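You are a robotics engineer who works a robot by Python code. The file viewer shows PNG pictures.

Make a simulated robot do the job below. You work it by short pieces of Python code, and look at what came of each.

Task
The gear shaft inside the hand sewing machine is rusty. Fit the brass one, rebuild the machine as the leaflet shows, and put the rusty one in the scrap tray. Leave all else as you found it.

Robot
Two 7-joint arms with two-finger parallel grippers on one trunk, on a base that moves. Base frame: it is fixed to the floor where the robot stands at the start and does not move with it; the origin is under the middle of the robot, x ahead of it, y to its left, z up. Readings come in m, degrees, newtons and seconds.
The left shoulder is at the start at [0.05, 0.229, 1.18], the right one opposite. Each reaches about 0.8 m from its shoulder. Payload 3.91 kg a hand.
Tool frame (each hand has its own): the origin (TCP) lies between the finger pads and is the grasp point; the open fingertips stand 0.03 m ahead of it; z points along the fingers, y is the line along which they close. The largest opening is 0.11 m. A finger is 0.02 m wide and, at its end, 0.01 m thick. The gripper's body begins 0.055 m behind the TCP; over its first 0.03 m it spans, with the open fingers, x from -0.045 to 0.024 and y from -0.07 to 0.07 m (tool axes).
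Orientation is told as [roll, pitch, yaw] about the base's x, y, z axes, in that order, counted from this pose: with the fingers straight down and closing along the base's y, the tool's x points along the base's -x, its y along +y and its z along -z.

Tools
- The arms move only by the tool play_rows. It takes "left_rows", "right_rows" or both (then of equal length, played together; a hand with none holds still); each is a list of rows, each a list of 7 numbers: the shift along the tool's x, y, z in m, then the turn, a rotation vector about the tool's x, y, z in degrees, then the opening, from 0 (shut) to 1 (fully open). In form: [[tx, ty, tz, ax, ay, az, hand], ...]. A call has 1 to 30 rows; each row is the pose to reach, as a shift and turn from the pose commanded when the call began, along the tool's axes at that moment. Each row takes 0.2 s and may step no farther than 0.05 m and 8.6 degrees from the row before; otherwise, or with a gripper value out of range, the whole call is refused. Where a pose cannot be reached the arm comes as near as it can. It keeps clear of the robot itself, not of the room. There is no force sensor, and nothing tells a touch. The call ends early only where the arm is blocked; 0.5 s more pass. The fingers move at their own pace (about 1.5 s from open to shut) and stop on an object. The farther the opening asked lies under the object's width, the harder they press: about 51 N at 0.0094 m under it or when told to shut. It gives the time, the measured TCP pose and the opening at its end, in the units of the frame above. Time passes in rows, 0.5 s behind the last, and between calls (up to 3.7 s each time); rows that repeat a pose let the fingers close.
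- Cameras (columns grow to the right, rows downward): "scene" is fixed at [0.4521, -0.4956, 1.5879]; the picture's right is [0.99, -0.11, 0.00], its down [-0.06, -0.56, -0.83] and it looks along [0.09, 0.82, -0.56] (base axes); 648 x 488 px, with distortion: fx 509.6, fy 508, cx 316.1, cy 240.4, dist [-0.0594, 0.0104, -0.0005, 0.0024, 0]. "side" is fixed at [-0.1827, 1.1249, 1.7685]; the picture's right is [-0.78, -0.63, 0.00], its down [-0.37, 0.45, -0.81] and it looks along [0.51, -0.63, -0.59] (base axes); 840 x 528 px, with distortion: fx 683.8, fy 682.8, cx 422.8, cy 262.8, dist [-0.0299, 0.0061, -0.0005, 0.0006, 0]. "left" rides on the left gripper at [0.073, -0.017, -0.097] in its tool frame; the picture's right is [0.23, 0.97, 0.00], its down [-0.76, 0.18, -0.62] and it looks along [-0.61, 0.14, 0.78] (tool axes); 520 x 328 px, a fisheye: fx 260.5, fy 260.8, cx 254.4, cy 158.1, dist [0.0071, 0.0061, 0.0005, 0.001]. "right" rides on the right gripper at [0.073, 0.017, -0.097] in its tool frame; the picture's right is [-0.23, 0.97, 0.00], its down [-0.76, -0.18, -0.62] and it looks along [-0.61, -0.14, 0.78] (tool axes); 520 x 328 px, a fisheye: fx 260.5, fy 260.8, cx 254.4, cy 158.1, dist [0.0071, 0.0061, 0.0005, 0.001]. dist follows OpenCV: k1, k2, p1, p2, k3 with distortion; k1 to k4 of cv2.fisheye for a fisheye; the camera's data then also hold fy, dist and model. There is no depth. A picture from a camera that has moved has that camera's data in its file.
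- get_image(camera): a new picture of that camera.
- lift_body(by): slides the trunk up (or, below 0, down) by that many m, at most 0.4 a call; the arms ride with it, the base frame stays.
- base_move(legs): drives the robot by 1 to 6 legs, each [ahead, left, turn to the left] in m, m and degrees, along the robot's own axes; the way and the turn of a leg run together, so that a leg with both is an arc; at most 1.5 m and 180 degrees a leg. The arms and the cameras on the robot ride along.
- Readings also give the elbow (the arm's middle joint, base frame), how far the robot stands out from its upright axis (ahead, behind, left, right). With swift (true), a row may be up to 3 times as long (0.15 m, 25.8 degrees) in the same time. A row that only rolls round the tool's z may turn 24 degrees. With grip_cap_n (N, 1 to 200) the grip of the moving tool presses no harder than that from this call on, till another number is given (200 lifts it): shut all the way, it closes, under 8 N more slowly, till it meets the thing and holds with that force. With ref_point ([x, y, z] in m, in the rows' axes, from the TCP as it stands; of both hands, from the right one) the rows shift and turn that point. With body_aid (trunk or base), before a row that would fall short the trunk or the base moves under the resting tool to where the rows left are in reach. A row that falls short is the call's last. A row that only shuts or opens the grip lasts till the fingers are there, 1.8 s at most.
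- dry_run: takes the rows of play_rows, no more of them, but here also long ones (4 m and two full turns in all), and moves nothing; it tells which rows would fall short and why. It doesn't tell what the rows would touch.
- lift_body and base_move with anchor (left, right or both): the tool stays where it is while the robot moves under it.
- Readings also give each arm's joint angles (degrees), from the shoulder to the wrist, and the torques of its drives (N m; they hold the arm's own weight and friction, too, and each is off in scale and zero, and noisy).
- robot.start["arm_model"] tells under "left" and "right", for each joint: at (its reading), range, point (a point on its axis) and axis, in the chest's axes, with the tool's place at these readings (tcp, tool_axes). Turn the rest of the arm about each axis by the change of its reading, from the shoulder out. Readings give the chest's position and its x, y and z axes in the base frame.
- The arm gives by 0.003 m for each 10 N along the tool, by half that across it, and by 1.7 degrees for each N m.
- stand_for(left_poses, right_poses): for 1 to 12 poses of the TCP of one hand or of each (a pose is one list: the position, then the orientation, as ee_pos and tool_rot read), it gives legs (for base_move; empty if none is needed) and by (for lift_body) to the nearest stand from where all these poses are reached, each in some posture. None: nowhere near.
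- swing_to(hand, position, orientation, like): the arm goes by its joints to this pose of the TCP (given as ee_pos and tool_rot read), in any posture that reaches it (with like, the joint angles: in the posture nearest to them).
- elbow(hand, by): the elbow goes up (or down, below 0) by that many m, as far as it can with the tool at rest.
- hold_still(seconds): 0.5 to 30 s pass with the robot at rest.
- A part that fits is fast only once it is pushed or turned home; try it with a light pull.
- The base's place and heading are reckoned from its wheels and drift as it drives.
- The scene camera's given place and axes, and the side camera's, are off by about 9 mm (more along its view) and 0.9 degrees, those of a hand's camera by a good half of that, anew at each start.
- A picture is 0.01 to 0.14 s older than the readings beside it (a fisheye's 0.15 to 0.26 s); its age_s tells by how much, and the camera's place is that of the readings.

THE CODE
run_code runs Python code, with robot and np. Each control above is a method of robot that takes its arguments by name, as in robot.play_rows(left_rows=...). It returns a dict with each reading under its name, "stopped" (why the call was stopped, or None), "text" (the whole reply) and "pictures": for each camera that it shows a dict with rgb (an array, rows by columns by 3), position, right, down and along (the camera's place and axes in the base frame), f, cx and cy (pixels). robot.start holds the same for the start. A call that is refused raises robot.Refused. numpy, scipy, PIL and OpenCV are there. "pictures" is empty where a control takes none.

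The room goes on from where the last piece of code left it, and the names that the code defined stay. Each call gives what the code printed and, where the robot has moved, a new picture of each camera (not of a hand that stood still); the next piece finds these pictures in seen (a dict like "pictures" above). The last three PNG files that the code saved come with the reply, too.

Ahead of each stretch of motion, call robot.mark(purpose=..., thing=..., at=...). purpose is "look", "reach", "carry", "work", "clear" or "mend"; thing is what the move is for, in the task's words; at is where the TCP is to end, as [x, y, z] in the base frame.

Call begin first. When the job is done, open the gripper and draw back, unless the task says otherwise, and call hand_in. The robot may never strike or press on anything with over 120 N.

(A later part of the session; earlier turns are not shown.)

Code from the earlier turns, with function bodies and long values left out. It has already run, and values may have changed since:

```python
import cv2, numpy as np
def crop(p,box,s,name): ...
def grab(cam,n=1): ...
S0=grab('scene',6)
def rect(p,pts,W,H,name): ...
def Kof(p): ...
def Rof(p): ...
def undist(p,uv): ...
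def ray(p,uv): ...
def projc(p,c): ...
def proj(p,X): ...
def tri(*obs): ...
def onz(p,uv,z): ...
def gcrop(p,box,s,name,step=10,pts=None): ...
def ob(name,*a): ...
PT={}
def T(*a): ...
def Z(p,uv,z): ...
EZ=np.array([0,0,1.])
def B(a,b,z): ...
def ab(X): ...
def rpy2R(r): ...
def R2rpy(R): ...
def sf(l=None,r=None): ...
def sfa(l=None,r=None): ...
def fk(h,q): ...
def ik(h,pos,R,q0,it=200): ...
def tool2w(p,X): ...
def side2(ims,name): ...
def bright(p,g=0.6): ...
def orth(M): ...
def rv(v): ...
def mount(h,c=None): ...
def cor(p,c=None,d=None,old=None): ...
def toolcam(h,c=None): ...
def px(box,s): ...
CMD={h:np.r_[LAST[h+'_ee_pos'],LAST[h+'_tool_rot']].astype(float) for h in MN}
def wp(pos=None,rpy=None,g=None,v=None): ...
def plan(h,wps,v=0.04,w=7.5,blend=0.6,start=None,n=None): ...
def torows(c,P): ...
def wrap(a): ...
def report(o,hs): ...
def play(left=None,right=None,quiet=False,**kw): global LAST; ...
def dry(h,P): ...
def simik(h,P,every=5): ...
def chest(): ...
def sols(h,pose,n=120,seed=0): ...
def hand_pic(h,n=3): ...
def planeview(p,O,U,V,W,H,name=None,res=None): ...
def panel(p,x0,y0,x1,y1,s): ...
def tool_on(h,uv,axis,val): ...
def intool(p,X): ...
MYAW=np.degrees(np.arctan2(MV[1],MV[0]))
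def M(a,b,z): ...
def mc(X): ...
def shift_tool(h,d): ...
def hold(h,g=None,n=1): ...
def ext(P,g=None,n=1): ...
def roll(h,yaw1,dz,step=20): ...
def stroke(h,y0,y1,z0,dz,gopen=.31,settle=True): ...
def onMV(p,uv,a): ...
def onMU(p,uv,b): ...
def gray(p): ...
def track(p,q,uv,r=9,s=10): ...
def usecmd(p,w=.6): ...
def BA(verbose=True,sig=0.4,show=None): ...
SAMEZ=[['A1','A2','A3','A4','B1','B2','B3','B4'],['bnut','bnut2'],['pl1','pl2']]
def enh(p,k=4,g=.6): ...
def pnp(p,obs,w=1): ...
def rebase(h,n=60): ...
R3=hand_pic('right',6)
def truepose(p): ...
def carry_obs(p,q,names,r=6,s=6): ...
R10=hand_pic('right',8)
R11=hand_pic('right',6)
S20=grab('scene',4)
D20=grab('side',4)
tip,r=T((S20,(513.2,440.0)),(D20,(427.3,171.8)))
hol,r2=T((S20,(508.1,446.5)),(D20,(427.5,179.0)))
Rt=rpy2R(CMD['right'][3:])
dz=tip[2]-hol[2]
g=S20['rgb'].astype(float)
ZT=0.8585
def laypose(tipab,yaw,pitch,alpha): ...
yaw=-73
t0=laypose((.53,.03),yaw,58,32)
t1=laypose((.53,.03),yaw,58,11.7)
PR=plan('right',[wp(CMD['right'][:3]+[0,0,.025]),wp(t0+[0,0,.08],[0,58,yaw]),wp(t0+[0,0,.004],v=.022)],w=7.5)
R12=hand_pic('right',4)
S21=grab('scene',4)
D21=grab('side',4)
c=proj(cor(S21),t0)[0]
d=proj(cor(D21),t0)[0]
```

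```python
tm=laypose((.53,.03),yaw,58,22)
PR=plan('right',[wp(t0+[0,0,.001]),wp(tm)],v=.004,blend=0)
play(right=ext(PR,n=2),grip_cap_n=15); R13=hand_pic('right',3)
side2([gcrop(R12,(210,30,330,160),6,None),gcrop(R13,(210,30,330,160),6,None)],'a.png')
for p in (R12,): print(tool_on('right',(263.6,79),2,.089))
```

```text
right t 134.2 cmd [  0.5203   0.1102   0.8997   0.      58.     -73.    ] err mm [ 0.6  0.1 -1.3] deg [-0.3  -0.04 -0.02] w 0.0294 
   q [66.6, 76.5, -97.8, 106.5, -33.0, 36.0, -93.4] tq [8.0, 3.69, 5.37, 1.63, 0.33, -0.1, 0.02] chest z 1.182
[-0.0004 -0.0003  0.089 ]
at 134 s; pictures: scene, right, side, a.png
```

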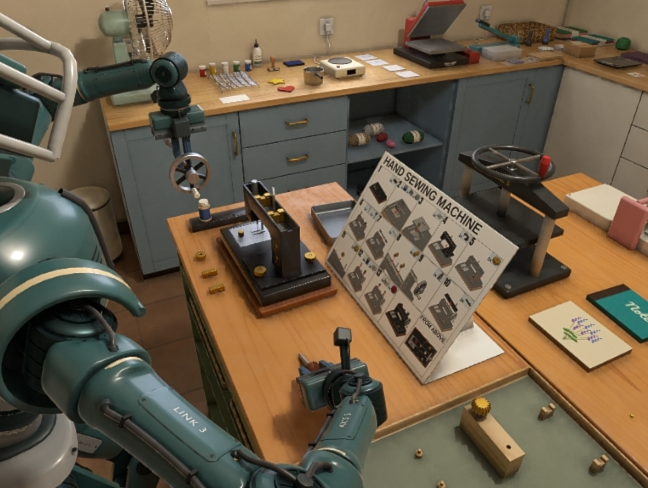

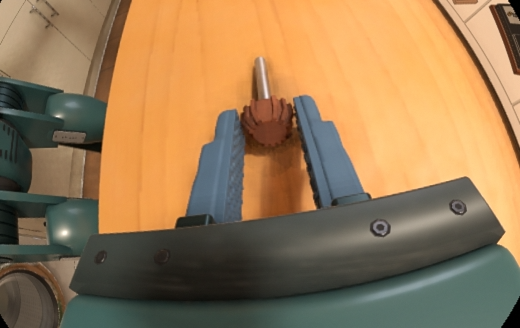

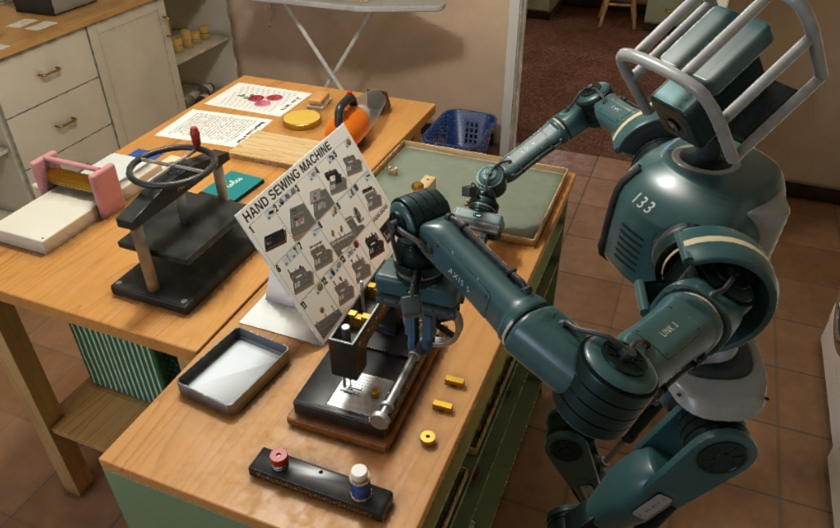

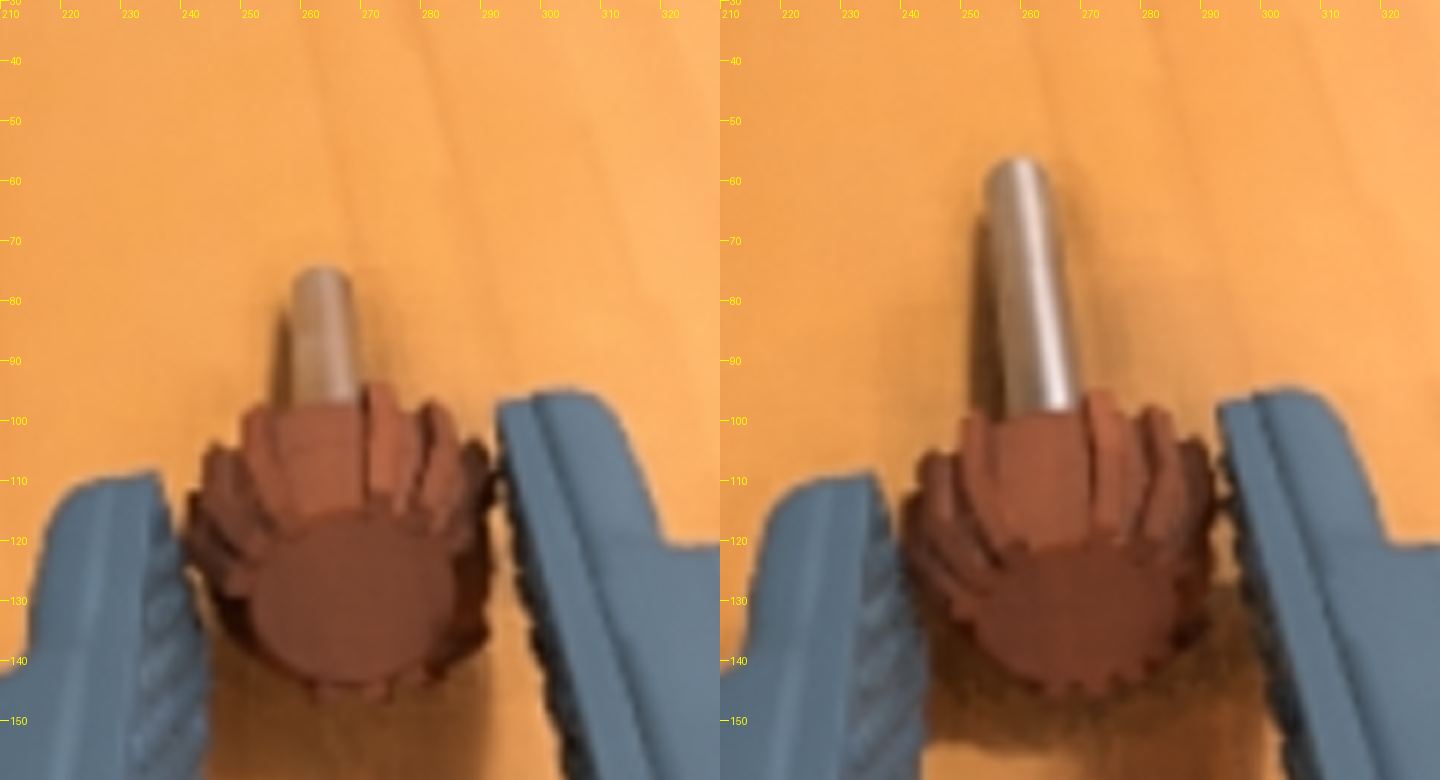

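```python
tg=CMD['right'][:3]+(laypose((.53,.03),yaw,58,11.7)-laypose((.53,.03),yaw,58,19.6))
PR=plan('right',[wp(tg)],v=.003,blend=0)
play(right=ext(PR,n=2)); R14=hand_pic('right',3)
robot.mark(purpose="clear",thing="rusty gear shaft",at=(tg+[0,0,.06]).tolist())
play(right=hold('right',.42,3)); R15=hand_pic('right',3)
side2([gcrop(R14,(210,20,330,160),6,None),gcrop(R15,(210,20,330,160),6,None)],'a.png')
```

```text
right t 135.3 cmd [  0.521    0.108    0.8917   0.      58.     -73.    ] err mm [ 0.2 -0.6 -0.7] deg [-0.29 -0.09 -0.1 ] w 0.0294 
   q [65.4, 76.1, -97.6, 105.4, -32.0, 36.0, -95.3] tq [7.85, 3.65, 5.18, 1.37, 0.34, -0.05, 0.01] chest z 1.182
right t 136.5 cmd [  0.521    0.108    0.8917   0.      58.     -73.    ] err mm [ 0.3 -0.3 -0.8] deg [-0.29 -0.09 -0.1 ] w 0.046 
   q [65.4, 76.0, -97.6, 105.4, -32.1, 36.0, -95.2] tq [7.49, 3.77, 5.28, 1.36, 0.46, 0.05, -0.01] chest z 1.182
at 137 s; pictures: scene, right, side, a.png
```

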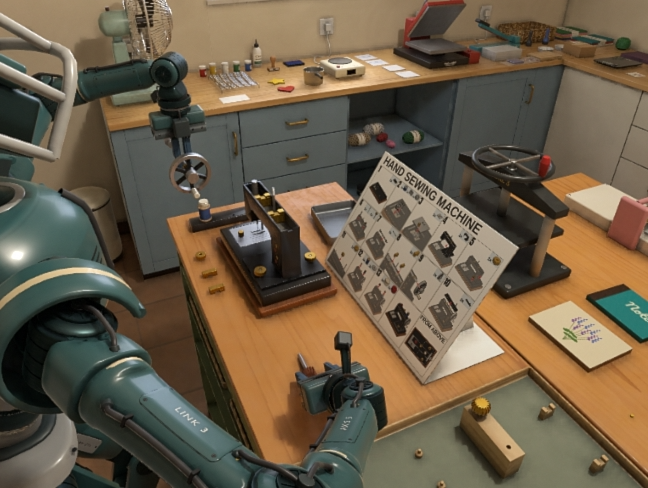

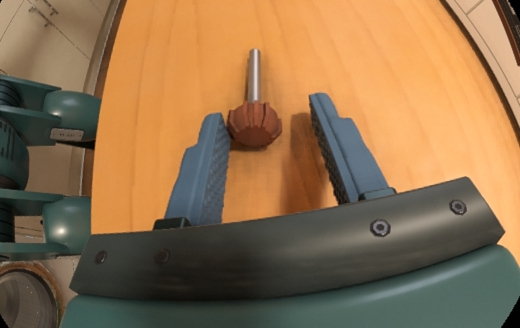

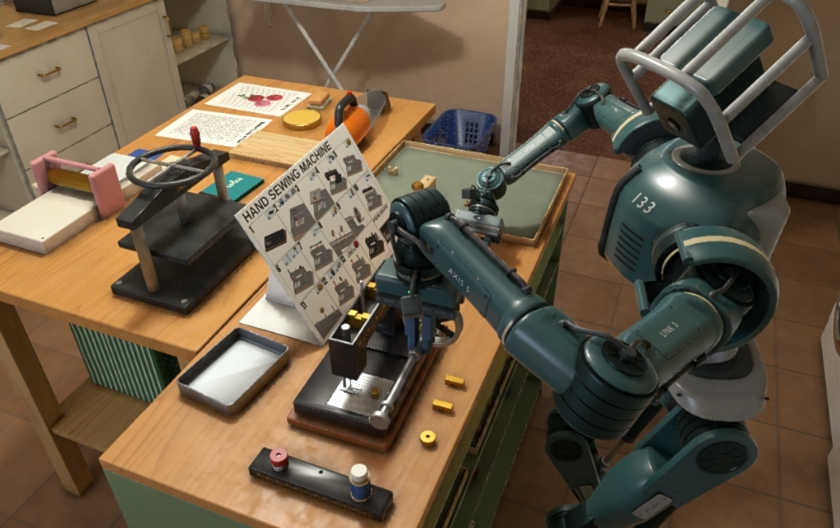

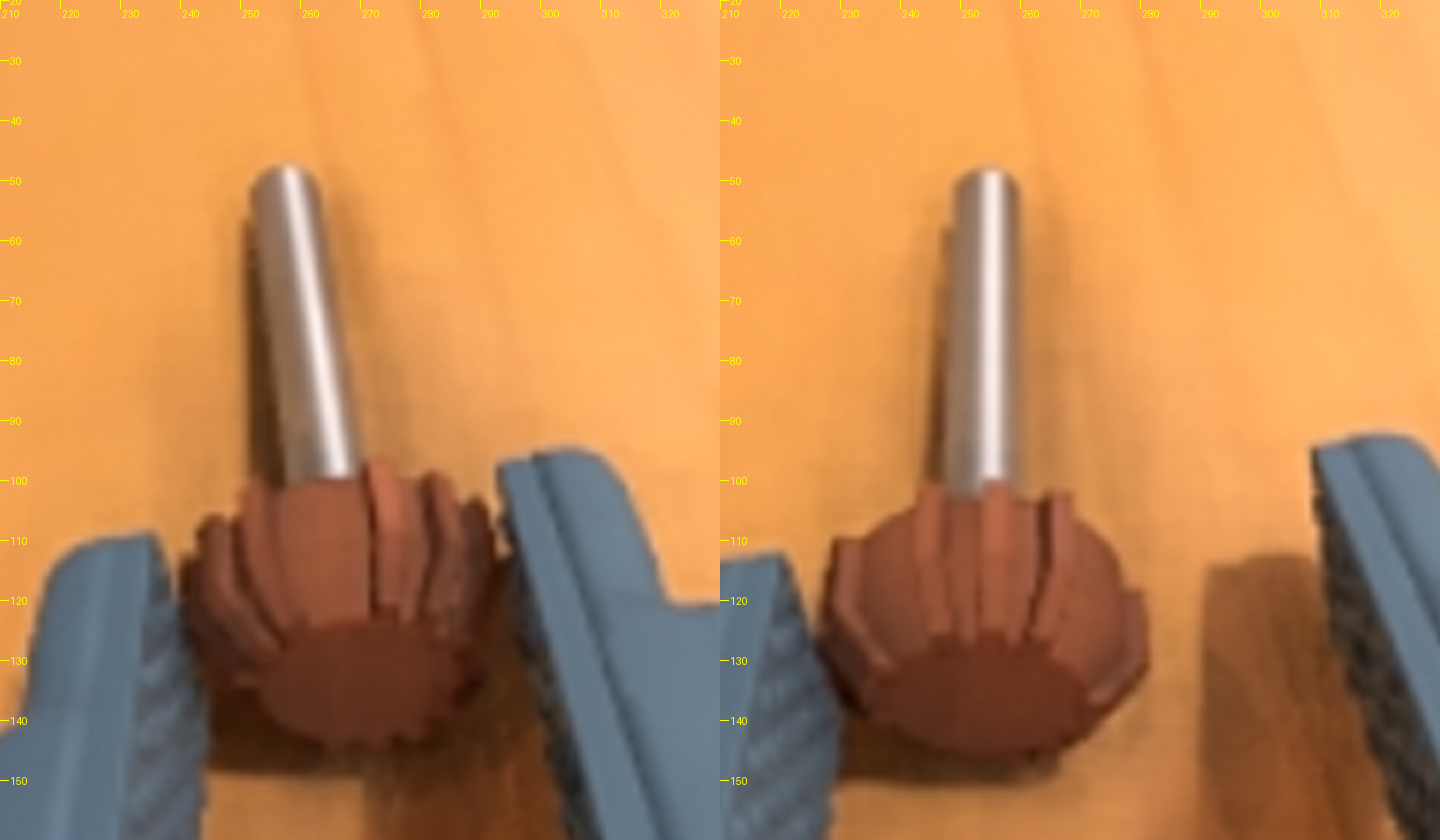

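```python
BA(show=['gear','hole','rusty'])
G=PT['gear'].copy(); print(G)
tg=np.r_[G[:2],G[2]+.05]
robot.mark(purpose="reach",thing="brass gear shaft",at=np.r_[G[:2],G[2]+.0205].tolist())
PR=plan('right',[wp(shift_tool('right',[0,-.002,-.012]),v=.012),wp(shift_tool('right',[0,-.002,-.03])+[0,0,.04],v=.03),wp(np.r_[G[:2],1.02],[0,0,-10],.36),wp(tg,v=.02)],w=7.5)
simik('right',PR,4); dry('right',PR)
play(right=ext(PR,n=3)); R16=hand_pic('right',5); usecmd(R16,.2)
S22=grab('scene',4); D22=grab('side',4); S22['cam']='scene'; D22['cam']='side'
gcrop(R16,(200,40,350,160),8,'a.png',pts=proj(cor(R16),[PT[k] for k in ('hole','gear')]))
side2([gcrop(S22,(440,350,540,470),7,None),gcrop(D22,(390,125,450,215),9,None)],'b.png')
```

```text
gear [ 0.1247 -0.5002  0.9293] [[-0.0, 0.4], [-0.2, -0.8], [0.3, 0.1], [0.3, -0.2], [0.0, -0.1]]
hole [ 0.1216 -0.571   0.907 ] [[0.1, -0.1], [0.2, -0.1], [0.0, -0.2], [0.4, -0.0], [-0.1, 0.0]]
rusty [ 0.0006 -0.009   1.0205] [[-0.0, 0.0], [0.0, -0.0]]
left [ 2.86  0.75 -1.16] [-0.23  0.12  0.19] fing [[0.2, -0.4], [-0.1, 0.9], [-0.1, 0.4], [-0.4, -0.5], [0.7, 0.4], [-0.6, -0.1]]
right [-2.67 -8.68  5.4 ] [-0.08 -0.2  -0.56] fing [[-0.5, -0.5], [0.4, 0.4], [0.1, 0.3], [0.2, 1.6], [0.9, -1.0], [-1.7, -0.4]]
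right d [ 0.87  0.64 -1.29 -0.01 -0.    0.06] vs cmd [ 4.4  2.1 -2.1] [-0.05  0.11  0.1 ]
right d [ 0.08 -2.42 -0.71  0.01  0.01 -0.05] vs cmd [-0.2 -3.  -0.4] [-0.    0.03 -0.12]
right d [ 0.72  0.22 -0.44 -0.05 -0.02  0.04] vs cmd [0.  0.8 2.6] [ 0.17  0.15 -0.17]
right d [ 0.03 -0.22 -1.17  0.01 -0.    0.04] vs cmd [-1.6  1.3  3.1] [ 0.23  0.17 -0.16]
right d [-1.71 -0.91  0.19 -0.01  0.01  0.01] vs cmd [ 0.8 -0.3  2.3] [-0.22 -0.13  0.01]
[ 0.767  -0.0186  0.9293]
0 [  0.521   0.104   0.894   0.     58.    -73.   ] [ 65.  77. -97. 105. -32.  37. -96.] 0 elbow [ 0.335 -0.396  1.142]
4 [  0.557   0.07    0.957   0.     50.701 -65.072] [ 77.  79. -94. 101. -43.  57. -85.] 0 elbow [ 0.329 -0.401  1.163]
8 [  0.639   0.035   0.982   0.     30.794 -43.449] [ 87.  66. -93.  78. -59.  87. -95.] 0 elbow [ 0.392 -0.358  1.174]
12 [  0.722   0.      1.006   0.     10.887 -21.826] [  94.   56.  -95.   62.  -78.   95. -121.] 0 elbow [ 0.428 -0.32   1.194]
16 [  0.767  -0.019   0.987   0.      0.    -10.   ] [  93.   54.  -97.   57.  -86.   87. -136.] 0 elbow [ 0.433 -0.313  1.19 ]
17 [  0.767  -0.019   0.979   0.      0.    -10.   ] [  92.   54.  -97.   57.  -86.   86. -136.] 0 elbow [ 0.433 -0.313  1.187]
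every row is in reach
right t 141.1 cmd [  0.767   -0.0186   0.9793   0.       0.     -10.    ] err mm [-0.4  0.5  0.5] deg [-0.12 -0.08 -0.1 ] w 0.0408 
   q [91.1, 54.5, -95.9, 57.1, -86.8, 86.2, -135.9] tq [12.79, -0.69, 4.85, -0.61, -0.02, 0.09, 0.02] chest z 1.186
at 141 s; pictures: scene, right, side, a.png, b.png
```

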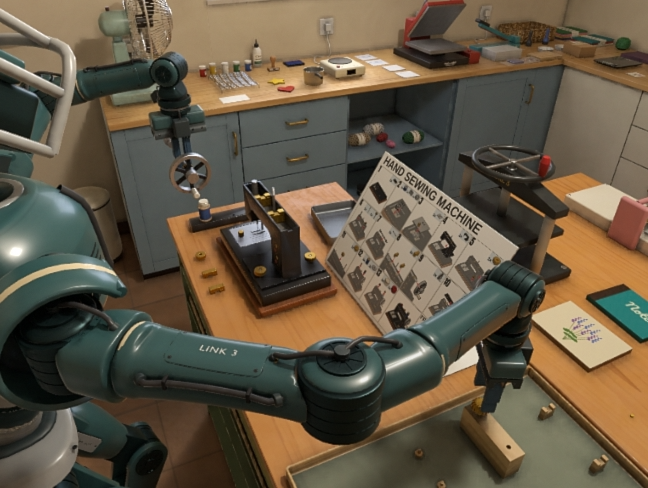

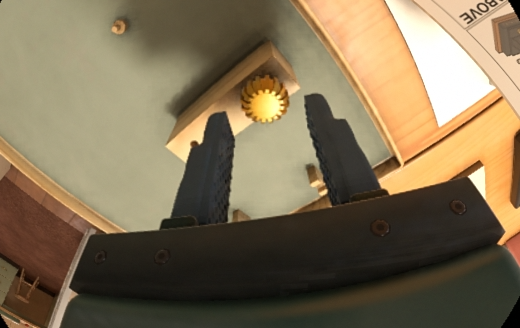

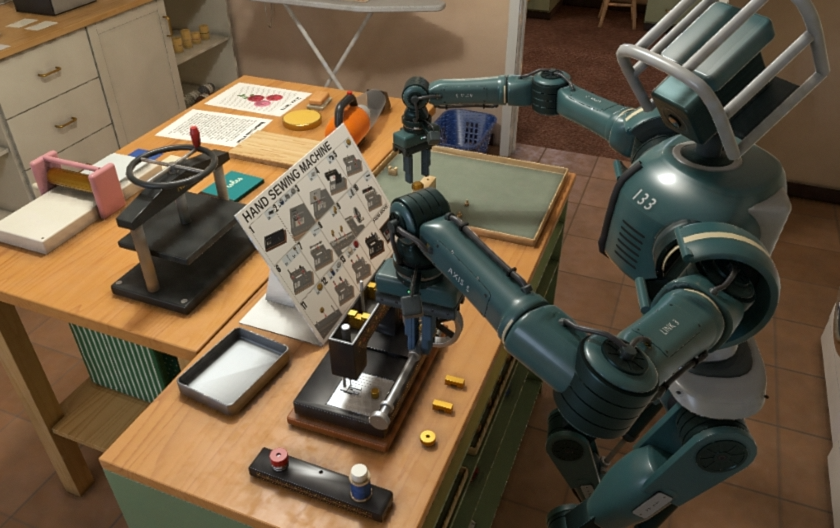

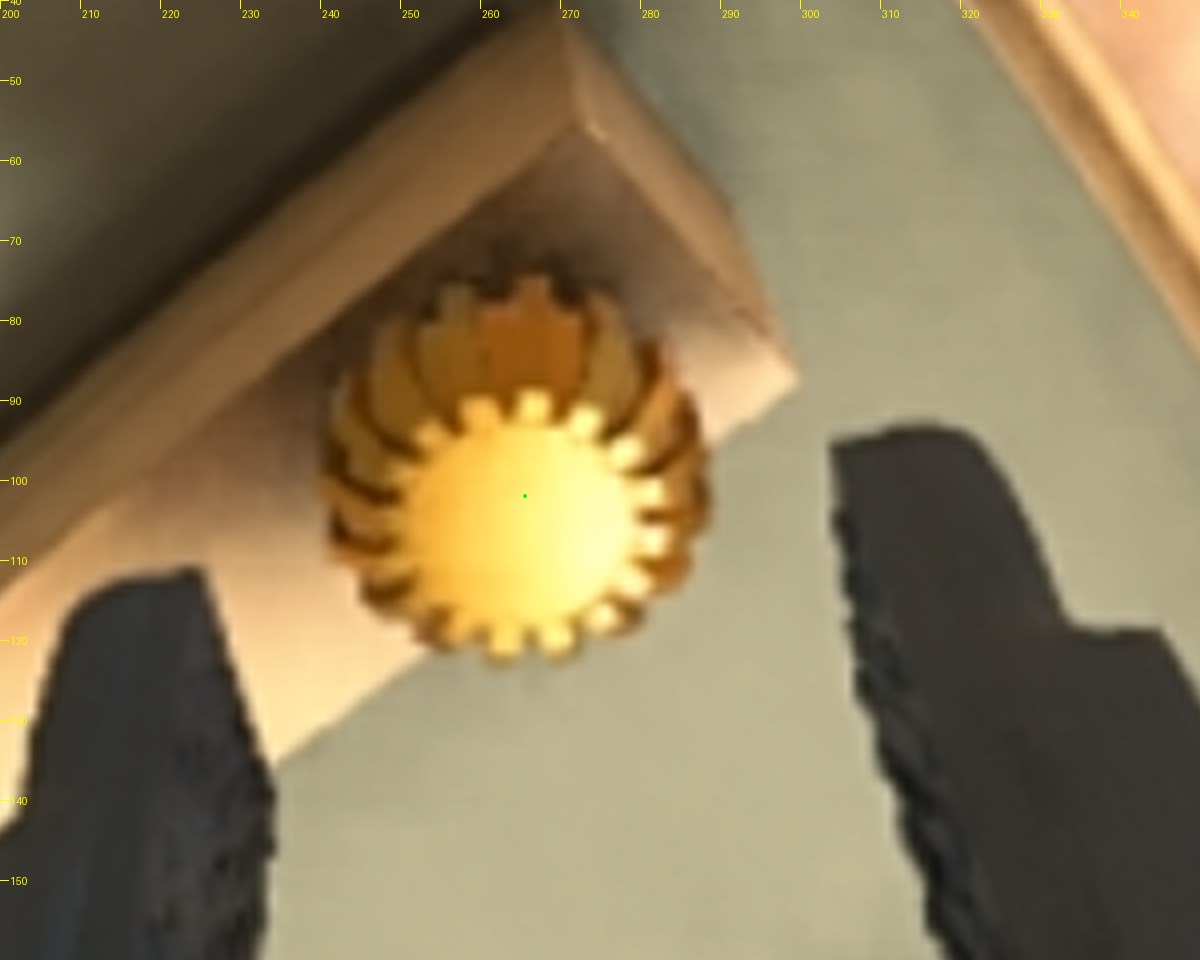

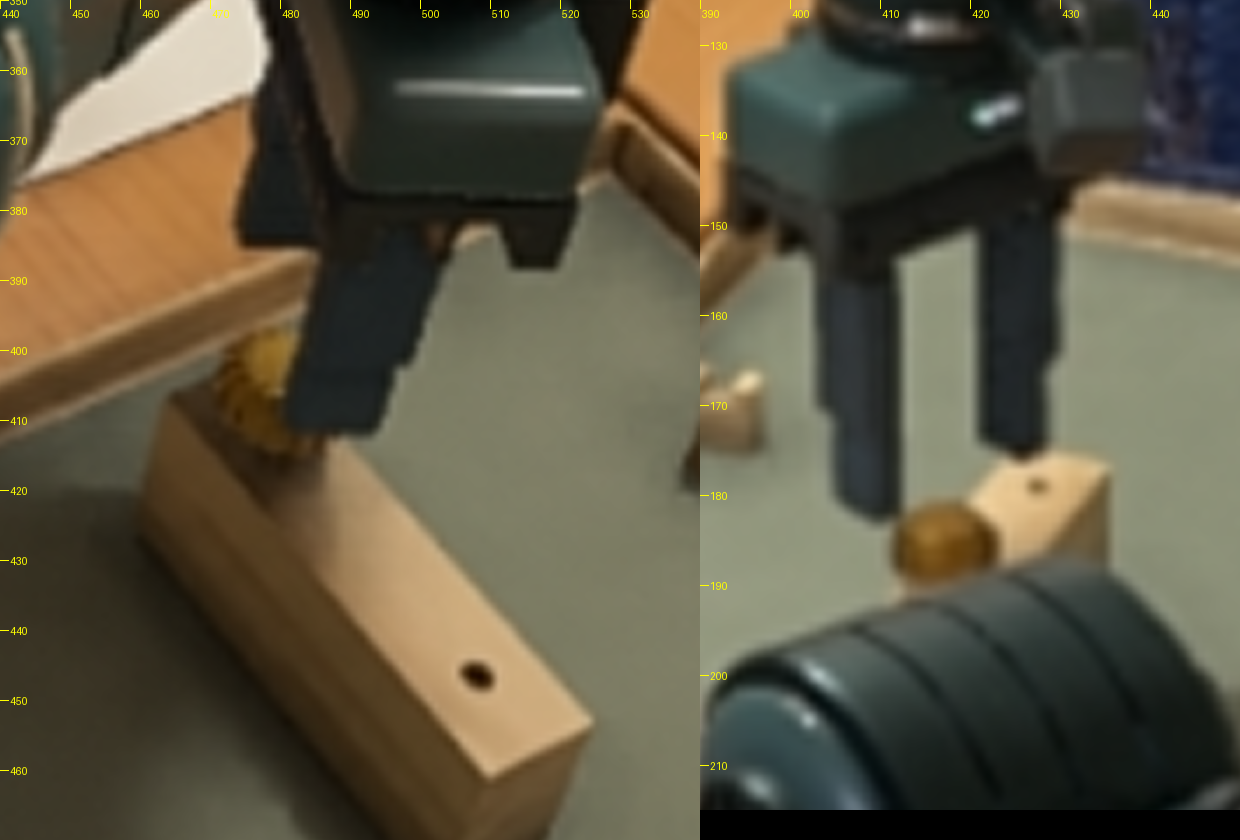

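```python
ob('gear',(R16,(264.7,105.6)))
ob('k1',(R16,(273.4,55.5)),(S0,(463.4,406.4)))
ob('k2',(R16,(299.9,87.4)),(R11,(363.6,18.5)))
ob('k3',(R11,(234.6,68.3)),(S0,(510,461.3)),(D22,(435.5,177.0)))
ob('k4',(R11,(258.6,94.0)),(S0,(524.8,453)))
SAMEZ.append(['k1','k2','k3','k4','hole']); R16['sig']=.002
BA(show=['gear','hole','k1','k2','k3','k4'])
print(intool(R16,PT['gear']))
tp=truepose(R16); pp=tool2w(dict(tcp=tp[:3],Rt=rpy2R(tp[3:])),[(sx*.01,sy*ww,.03) for sx in(1,-1) for sy in(1,-1) for ww in (.0204,.0304)])
side2([gcrop(bright(S22,.6),(460,365,510,425),13,None,pts=proj(cor(S22),pp)),gcrop(bright(D22,.6),(395,155,440,200),15,None,pts=proj(cor(D22),pp))],'b.png')
```

```text
gear [ 0.1246 -0.5006  0.9302] [[-0.0, 0.4], [-0.1, -1.0], [0.2, 0.3], [0.1, -0.1], [0.0, 0.1], [0.1, -0.2]]
hole [ 0.1221 -0.5712  0.9062] [[0.1, 0.2], [0.0, 0.2], [0.1, -0.4], [0.6, -0.1], [-0.0, 0.1]]
k1 [ 0.1107 -0.48    0.9061] [[-0.1, 0.0], [0.0, -0.2]]
k2 [ 0.14   -0.481   0.9061] [[0.0, 0.2], [0.0, -0.2]]
k3 [ 0.1067 -0.5904  0.9061] [[-0.0, 0.3], [-0.4, -0.2], [0.3, -0.3]]
k4 [ 0.1374 -0.5911  0.9062] [[-0.0, -0.3], [0.5, -0.0]]
left [ 2.88  0.74 -1.17] [-0.23  0.11  0.19] fing [[0.2, -0.5], [-0.1, 0.9], [-0.1, 0.4], [-0.4, -0.6], [0.7, 0.3], [-0.6, -0.1]]
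right [-2.63 -8.65  5.45] [-0.06 -0.22 -0.58] fing [[-0.5, -0.5], [0.4, 0.3], [0.1, 0.4], [0.2, 1.6], [0.8, -1.0], [-1.7, -0.4]]
right d [ 0.14 -2.4  -0.66  0.01  0.01 -0.06] vs cmd [-0.1 -3.  -0.4] [-0.    0.03 -0.12]
right d [ 0.77  0.25 -0.4  -0.05 -0.02  0.04] vs cmd [0.1 0.8 2.7] [ 0.17  0.15 -0.17]
right d [ 0.06 -0.19 -1.15  0.01 -0.    0.04] vs cmd [-1.5  1.3  3.1] [ 0.23  0.17 -0.17]
right d [-1.29 -0.86 -0.34 -0.02  0.03  0.05] vs cmd [ 1.2 -0.2  1.8] [-0.22 -0.12  0.05]
right d [-0.9   0.62 -1.16 -0.   -0.01 -0.01] vs cmd [-1.2  1.  -0.8] [-0.09 -0.07 -0.09]
[-0.0014 -0.0011  0.0483]
at 141 s; pictures: b.png
```

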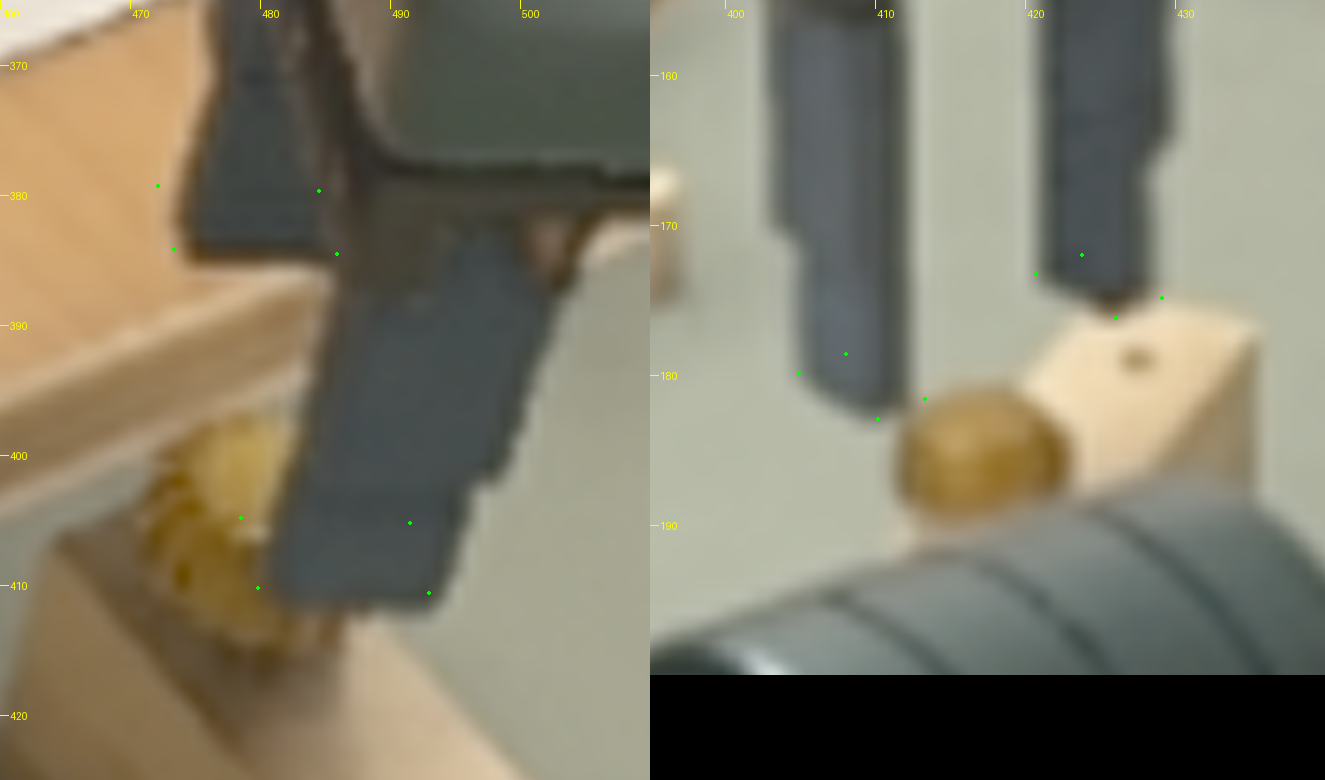

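```python
tg=shift_tool('right',[-.0009,-.0011,.0277])
PR=plan('right',[wp(shift_tool('right',[-.0009,-.0011,.01]),None,.33),wp(tg)],v=.01,blend=0)
play(right=ext(PR,n=3)); R17=hand_pic('right',5); usecmd(R17,.2)
oo=carry_obs(R16,R17,['k1','k2'],r=5,s=5)+carry_obs(R16,R17,['gear'],r=15,s=5); pnp(R17,oo); print(intool(R17,PT['gear']))
side2([gcrop(R17,(225,70,315,160),8,None),gcrop(R10,(225,70,315,160),8,None)],'a.png')
```

```text
right t 142.7 cmd [  0.7677  -0.0199   0.9516   0.       0.     -10.    ] err mm [-2.1 -0.9  2.3] deg [-0.2   0.04 -0.2 ] w 0.038 
   q [88.0, 54.1, -96.1, 56.3, -86.8, 83.1, -136.3] tq [13.04, 0.25, 4.73, -0.39, -0.04, 0.07, -0.01] chest z 1.186
k1 [283.2  71. ] [1.9 5. ] 0.84
k2 [315.9 107.4] [5. 5.] 0.37
gear [270.3 130.4] [-1.5  5. ] 0.55
res [-0. -0.] vs cmd [-4.4 -0.7  0.8] [-0.16  0.04 -0.16]
[-0.0034  0.0023  0.0222]
at 143 s; pictures: scene, right, side, a.png
```

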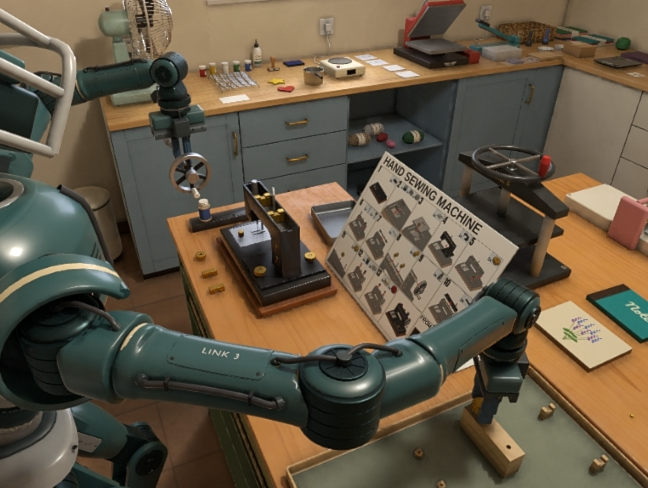

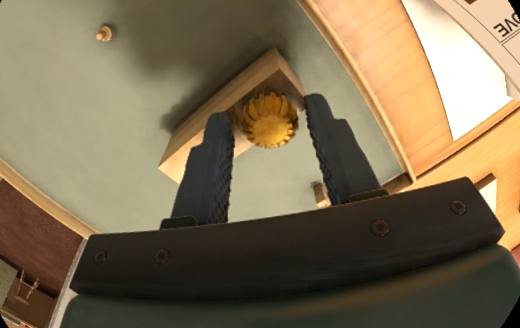

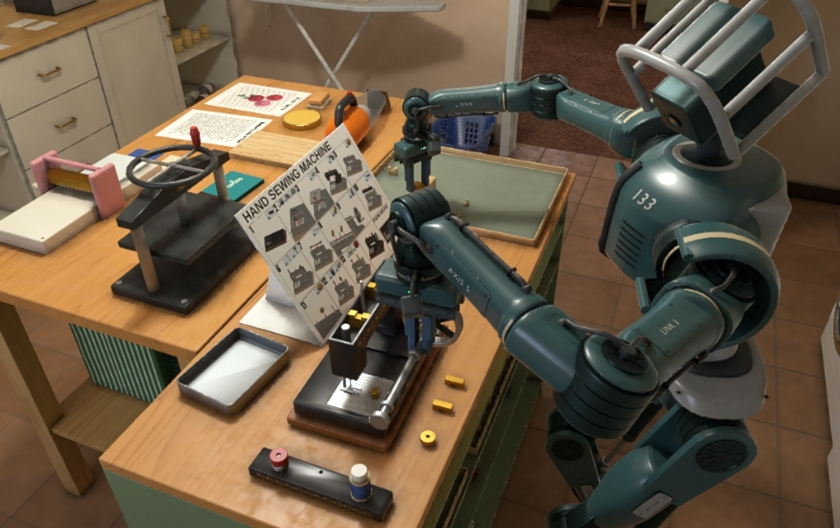

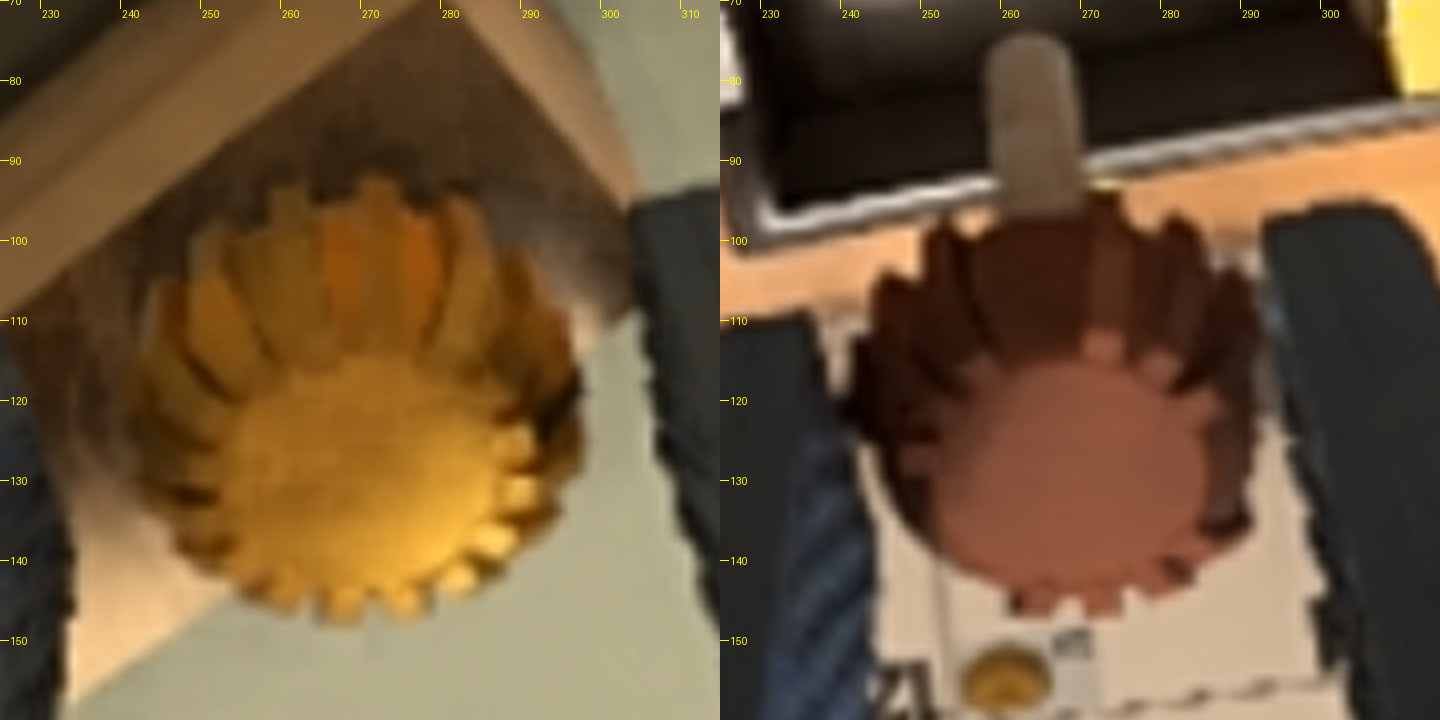

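```python
PR=plan('right',[wp(shift_tool('right',[0,.001,0]))],blend=0)
play(right=ext(ext(PR),0,2),grip_cap_n=45); R18=hand_pic('right',3)
robot.mark(purpose="carry",thing="brass gear shaft",at=(CMD['right'][:3]+[0,0,.065]).tolist())
PR=plan('right',[wp(CMD['right'][:3]+[0,0,.012],v=.005),wp(CMD['right'][:3]+[0,0,.062],v=.012)],blend=.3)
play(right=ext(PR,n=3)); R19=hand_pic('right',5); usecmd(R19,.2)
S23=grab('scene',4); D23=grab('side',4); S23['cam']='scene'; D23['cam']='side'
side2([gcrop(R19,(225,50,315,160),8,None),gcrop(R11,(225,50,315,160),8,None)],'a.png')
side2([gcrop(S23,(450,340,540,470),7,None),gcrop(D23,(390,115,450,205),10,None)],'b.png')
```

```text
right t 144.2 cmd [  0.7678  -0.0189   0.9516   0.       0.     -10.    ] err mm [-0.7  0.6 -0.8] deg [-0.18  0.13 -0.2 ] w 0.0286 
   q [87.9, 54.0, -96.1, 56.1, -86.8, 83.1, -136.3] tq [12.95, -0.05, 4.75, -0.28, 0.04, -0.02, 0.02] chest z 1.186
right t 146.6 cmd [  0.7678  -0.0189   1.0136   0.       0.     -10.    ] err mm [0.3 0.6 0.4] deg [-0.1   0.02 -0.2 ] w 0.0286 
   q [94.3, 54.4, -94.5, 57.0, -87.5, 90.7, -135.9] tq [12.82, -1.28, 4.91, -0.91, 0.03, -0.04, -0.06] chest z 1.186
at 147 s; pictures: scene, right, side, a.png, b.png
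```

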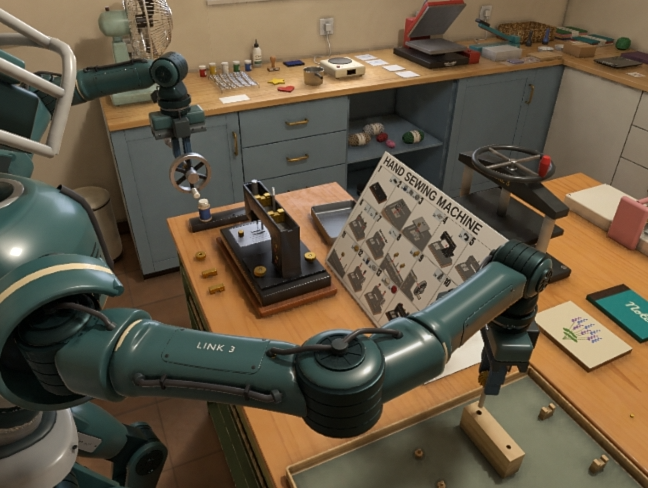

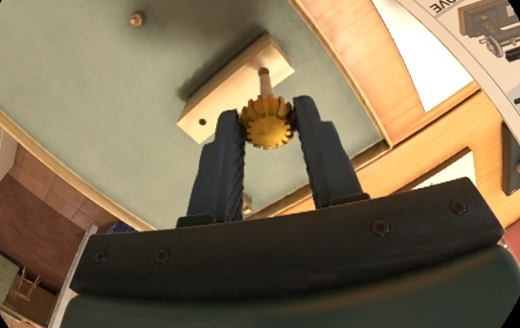

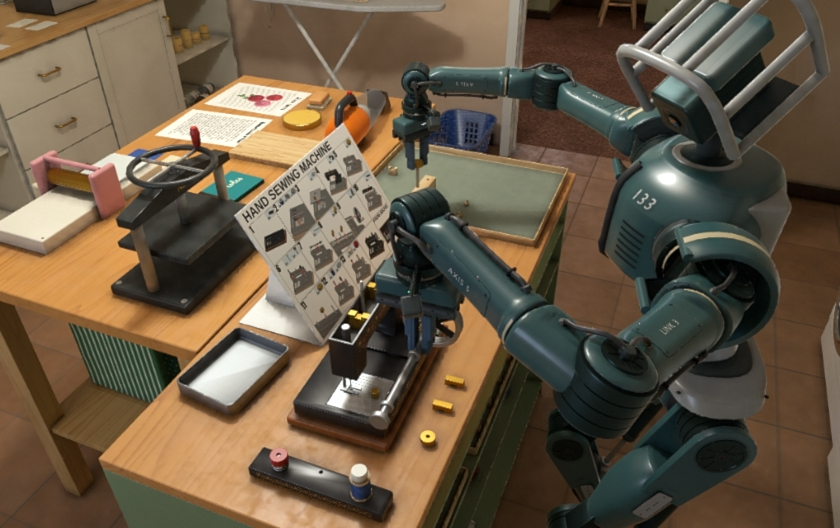

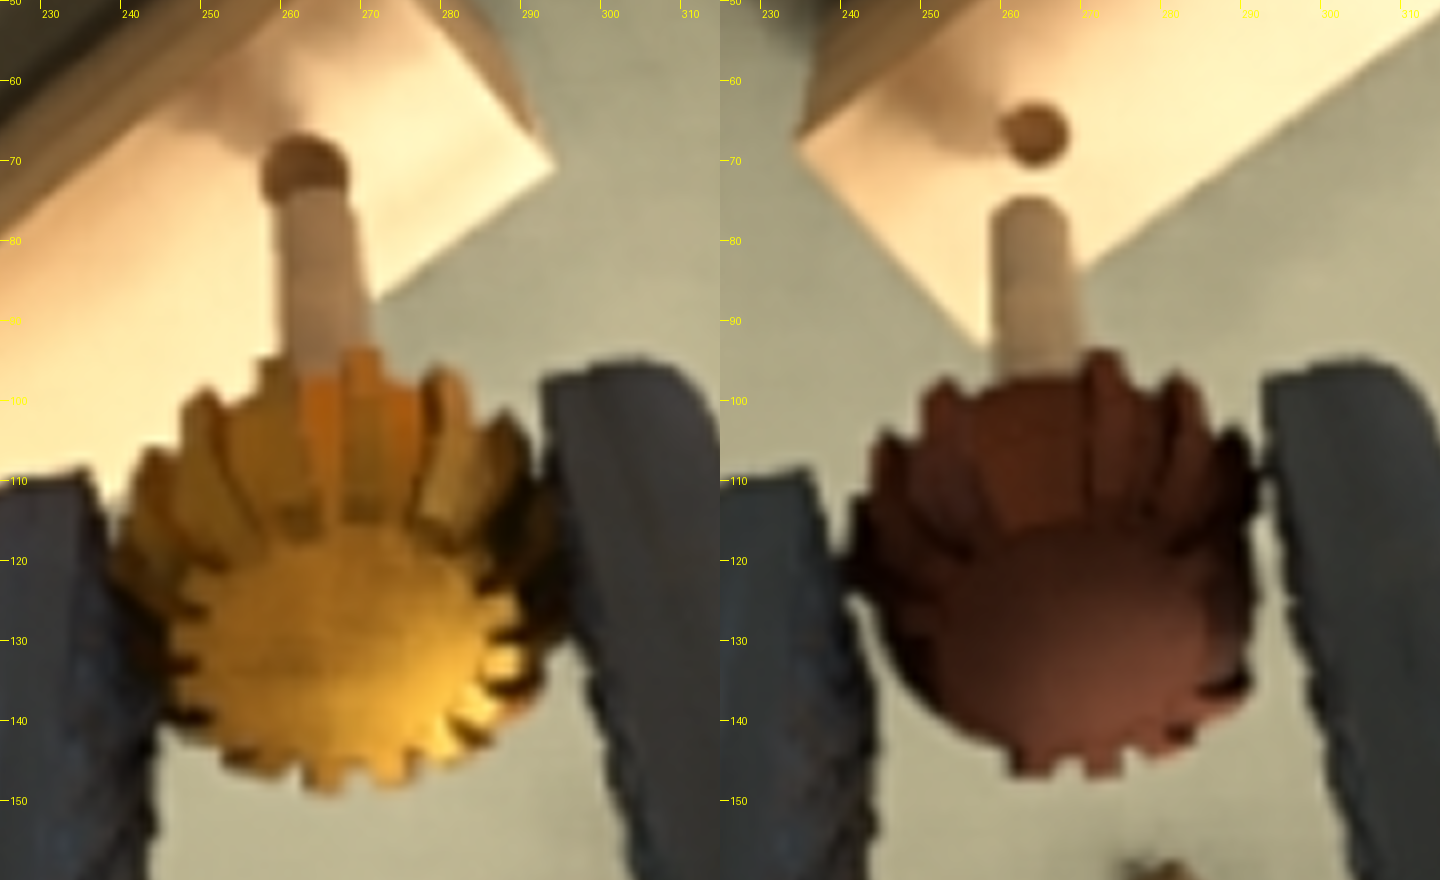

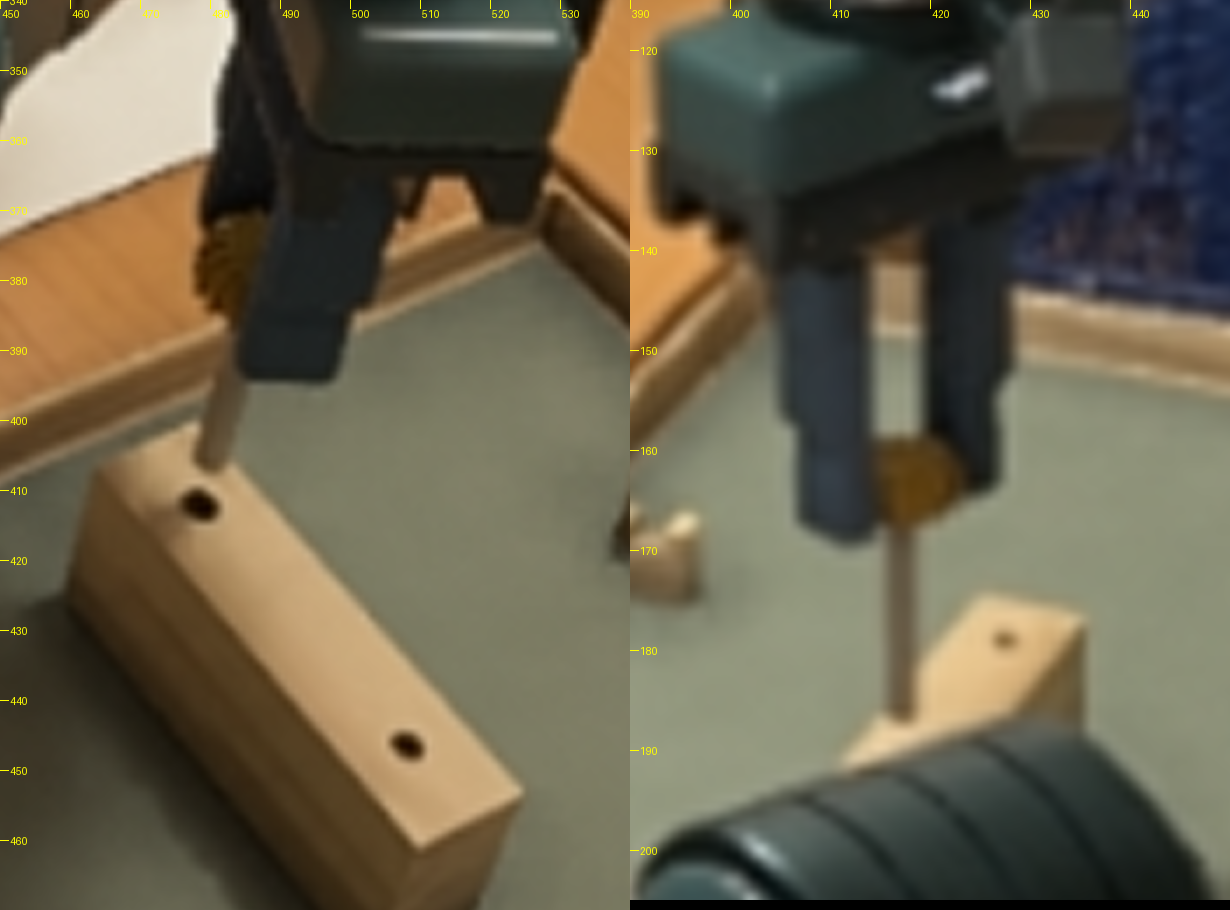

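```python
zt0=.0192
top=tool_on('right',(267.6,131.0),2,zt0); tipb=tool_on('right',(264.3,77.9),2,zt0+.069); print(top,tipb)
dax=(tipb-top)/np.linalg.norm(tipb-top); print('lean deg',np.degrees(dax[:2]))
Rb=rpy2R([0,0,MYAW]); ax=np.cross(dax,[0,0,1.]); RB=Rb@rv(ax/np.linalg.norm(ax)*np.arcsin(np.linalg.norm(ax)))
print('shaft dir',RB@dax); rB=R2rpy(RB); print(rB)
BORE=M(.0002,-.0093,1.005)
def tcp_for(h_): return BORE+[0,0,h_]-RB@tipb
robot.mark(purpose="carry",thing="brass gear shaft",at=tcp_for(-.052).tolist())
PR=plan('right',[wp(CMD['right'][:3]+[0,0,.04],v=.03),wp(B(.60,.08,1.155),[0,0,10]),wp(tcp_for(.058),rB),wp(tcp_for(.02),v=.014)])
simik('right',PR,5); dry('right',PR)
play(right=ext(PR,n=3)); R20=hand_pic('right',6); usecmd(R20,.1)
oo=carry_obs(R3,R20,['lbA','lbB','lbC','lbD','stud','needle'],r=5,s=5); pnp(R20,oo); print(mc(truepose(R20)[:3]))
gcrop(enh(R20,1.6,.55),(225,45,345,155),9,'a.png',pts=proj(cor(R20),[BORE]+[PT[k] for k in ('lbA','lbB','lbC','lbD')]))
```

```text
[-0.001  -0.0006  0.0192] [0.0006 0.0004 0.0882]
lean deg [1.3243 0.8632]
shaft dir [-0. -0. -1.]
[-0.8634 -1.3244 19.4372]
0 [ 0.768 -0.019  1.025  0.     0.    -9.998] [  96.   54.  -94.   57.  -87.   92. -136.] 0 elbow [ 0.434 -0.313  1.204]
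5 [ 0.676  0.096  1.096  0.     0.    -1.607] [ 103.   50.  -91.   78.  -84.  100. -119.] 0 elbow [ 0.443 -0.295  1.233]
10 [ 0.559  0.244  1.15  -0.015 -0.024  9.141] [ 107.   30.  -87.   81.  -77.  103. -104.] 0 elbow [ 0.476 -0.196  1.268]
15 [ 0.485  0.401  1.144 -0.852 -1.307 19.316] [ 106.   -1.  -88.   55.  -79.  101. -111.] 0 elbow [ 0.466 -0.032  1.274]
18 [ 0.485  0.403  1.113 -0.863 -1.324 19.437] [ 104.   -0.  -90.   58.  -80.   98. -110.] 0 elbow [ 0.472 -0.035  1.26 ]
every row is in reach
right t 151.1 cmd [ 0.4846  0.4033  1.1132 -0.8634 -1.3244 19.4372] err mm [-0.9 -1.5 -3.2] deg [-0.08  0.11 -0.14] w 0.0286 
   q [102.5, 0.6, -88.7, 59.0, -81.4, 98.0, -108.9] tq [15.03, 1.31, 4.95, -1.31, -0.04, 0.06, 0.02] chest z 1.1898
lbA [336.   50.3] [ 0.3 -0.5] 0.97
lbB [318.3  52.5] [ 0.4 -0.8] 0.98
lbC [322.7 100.2] [-0.5 -0. ] 0.96
lbD [339.7  97.5] [ 0. -0.] 0.99
stud [402.5 108.4] [ 0.1 -0.3] 0.84
needle [486.4  68.9] [ 1.1 -0.1] 0.93
res [-0.2 -0.1 -0.4  0.3  0.4 -0.2  0.  -0.2  0.4  0.2 -0.2  0. ] vs cmd [-0.2 -0.8 -3.7] [-0.16  0.08 -0.05]
[-0.0017 -0.0091  1.1095]
at 151 s; pictures: scene, right, side, a.png
```

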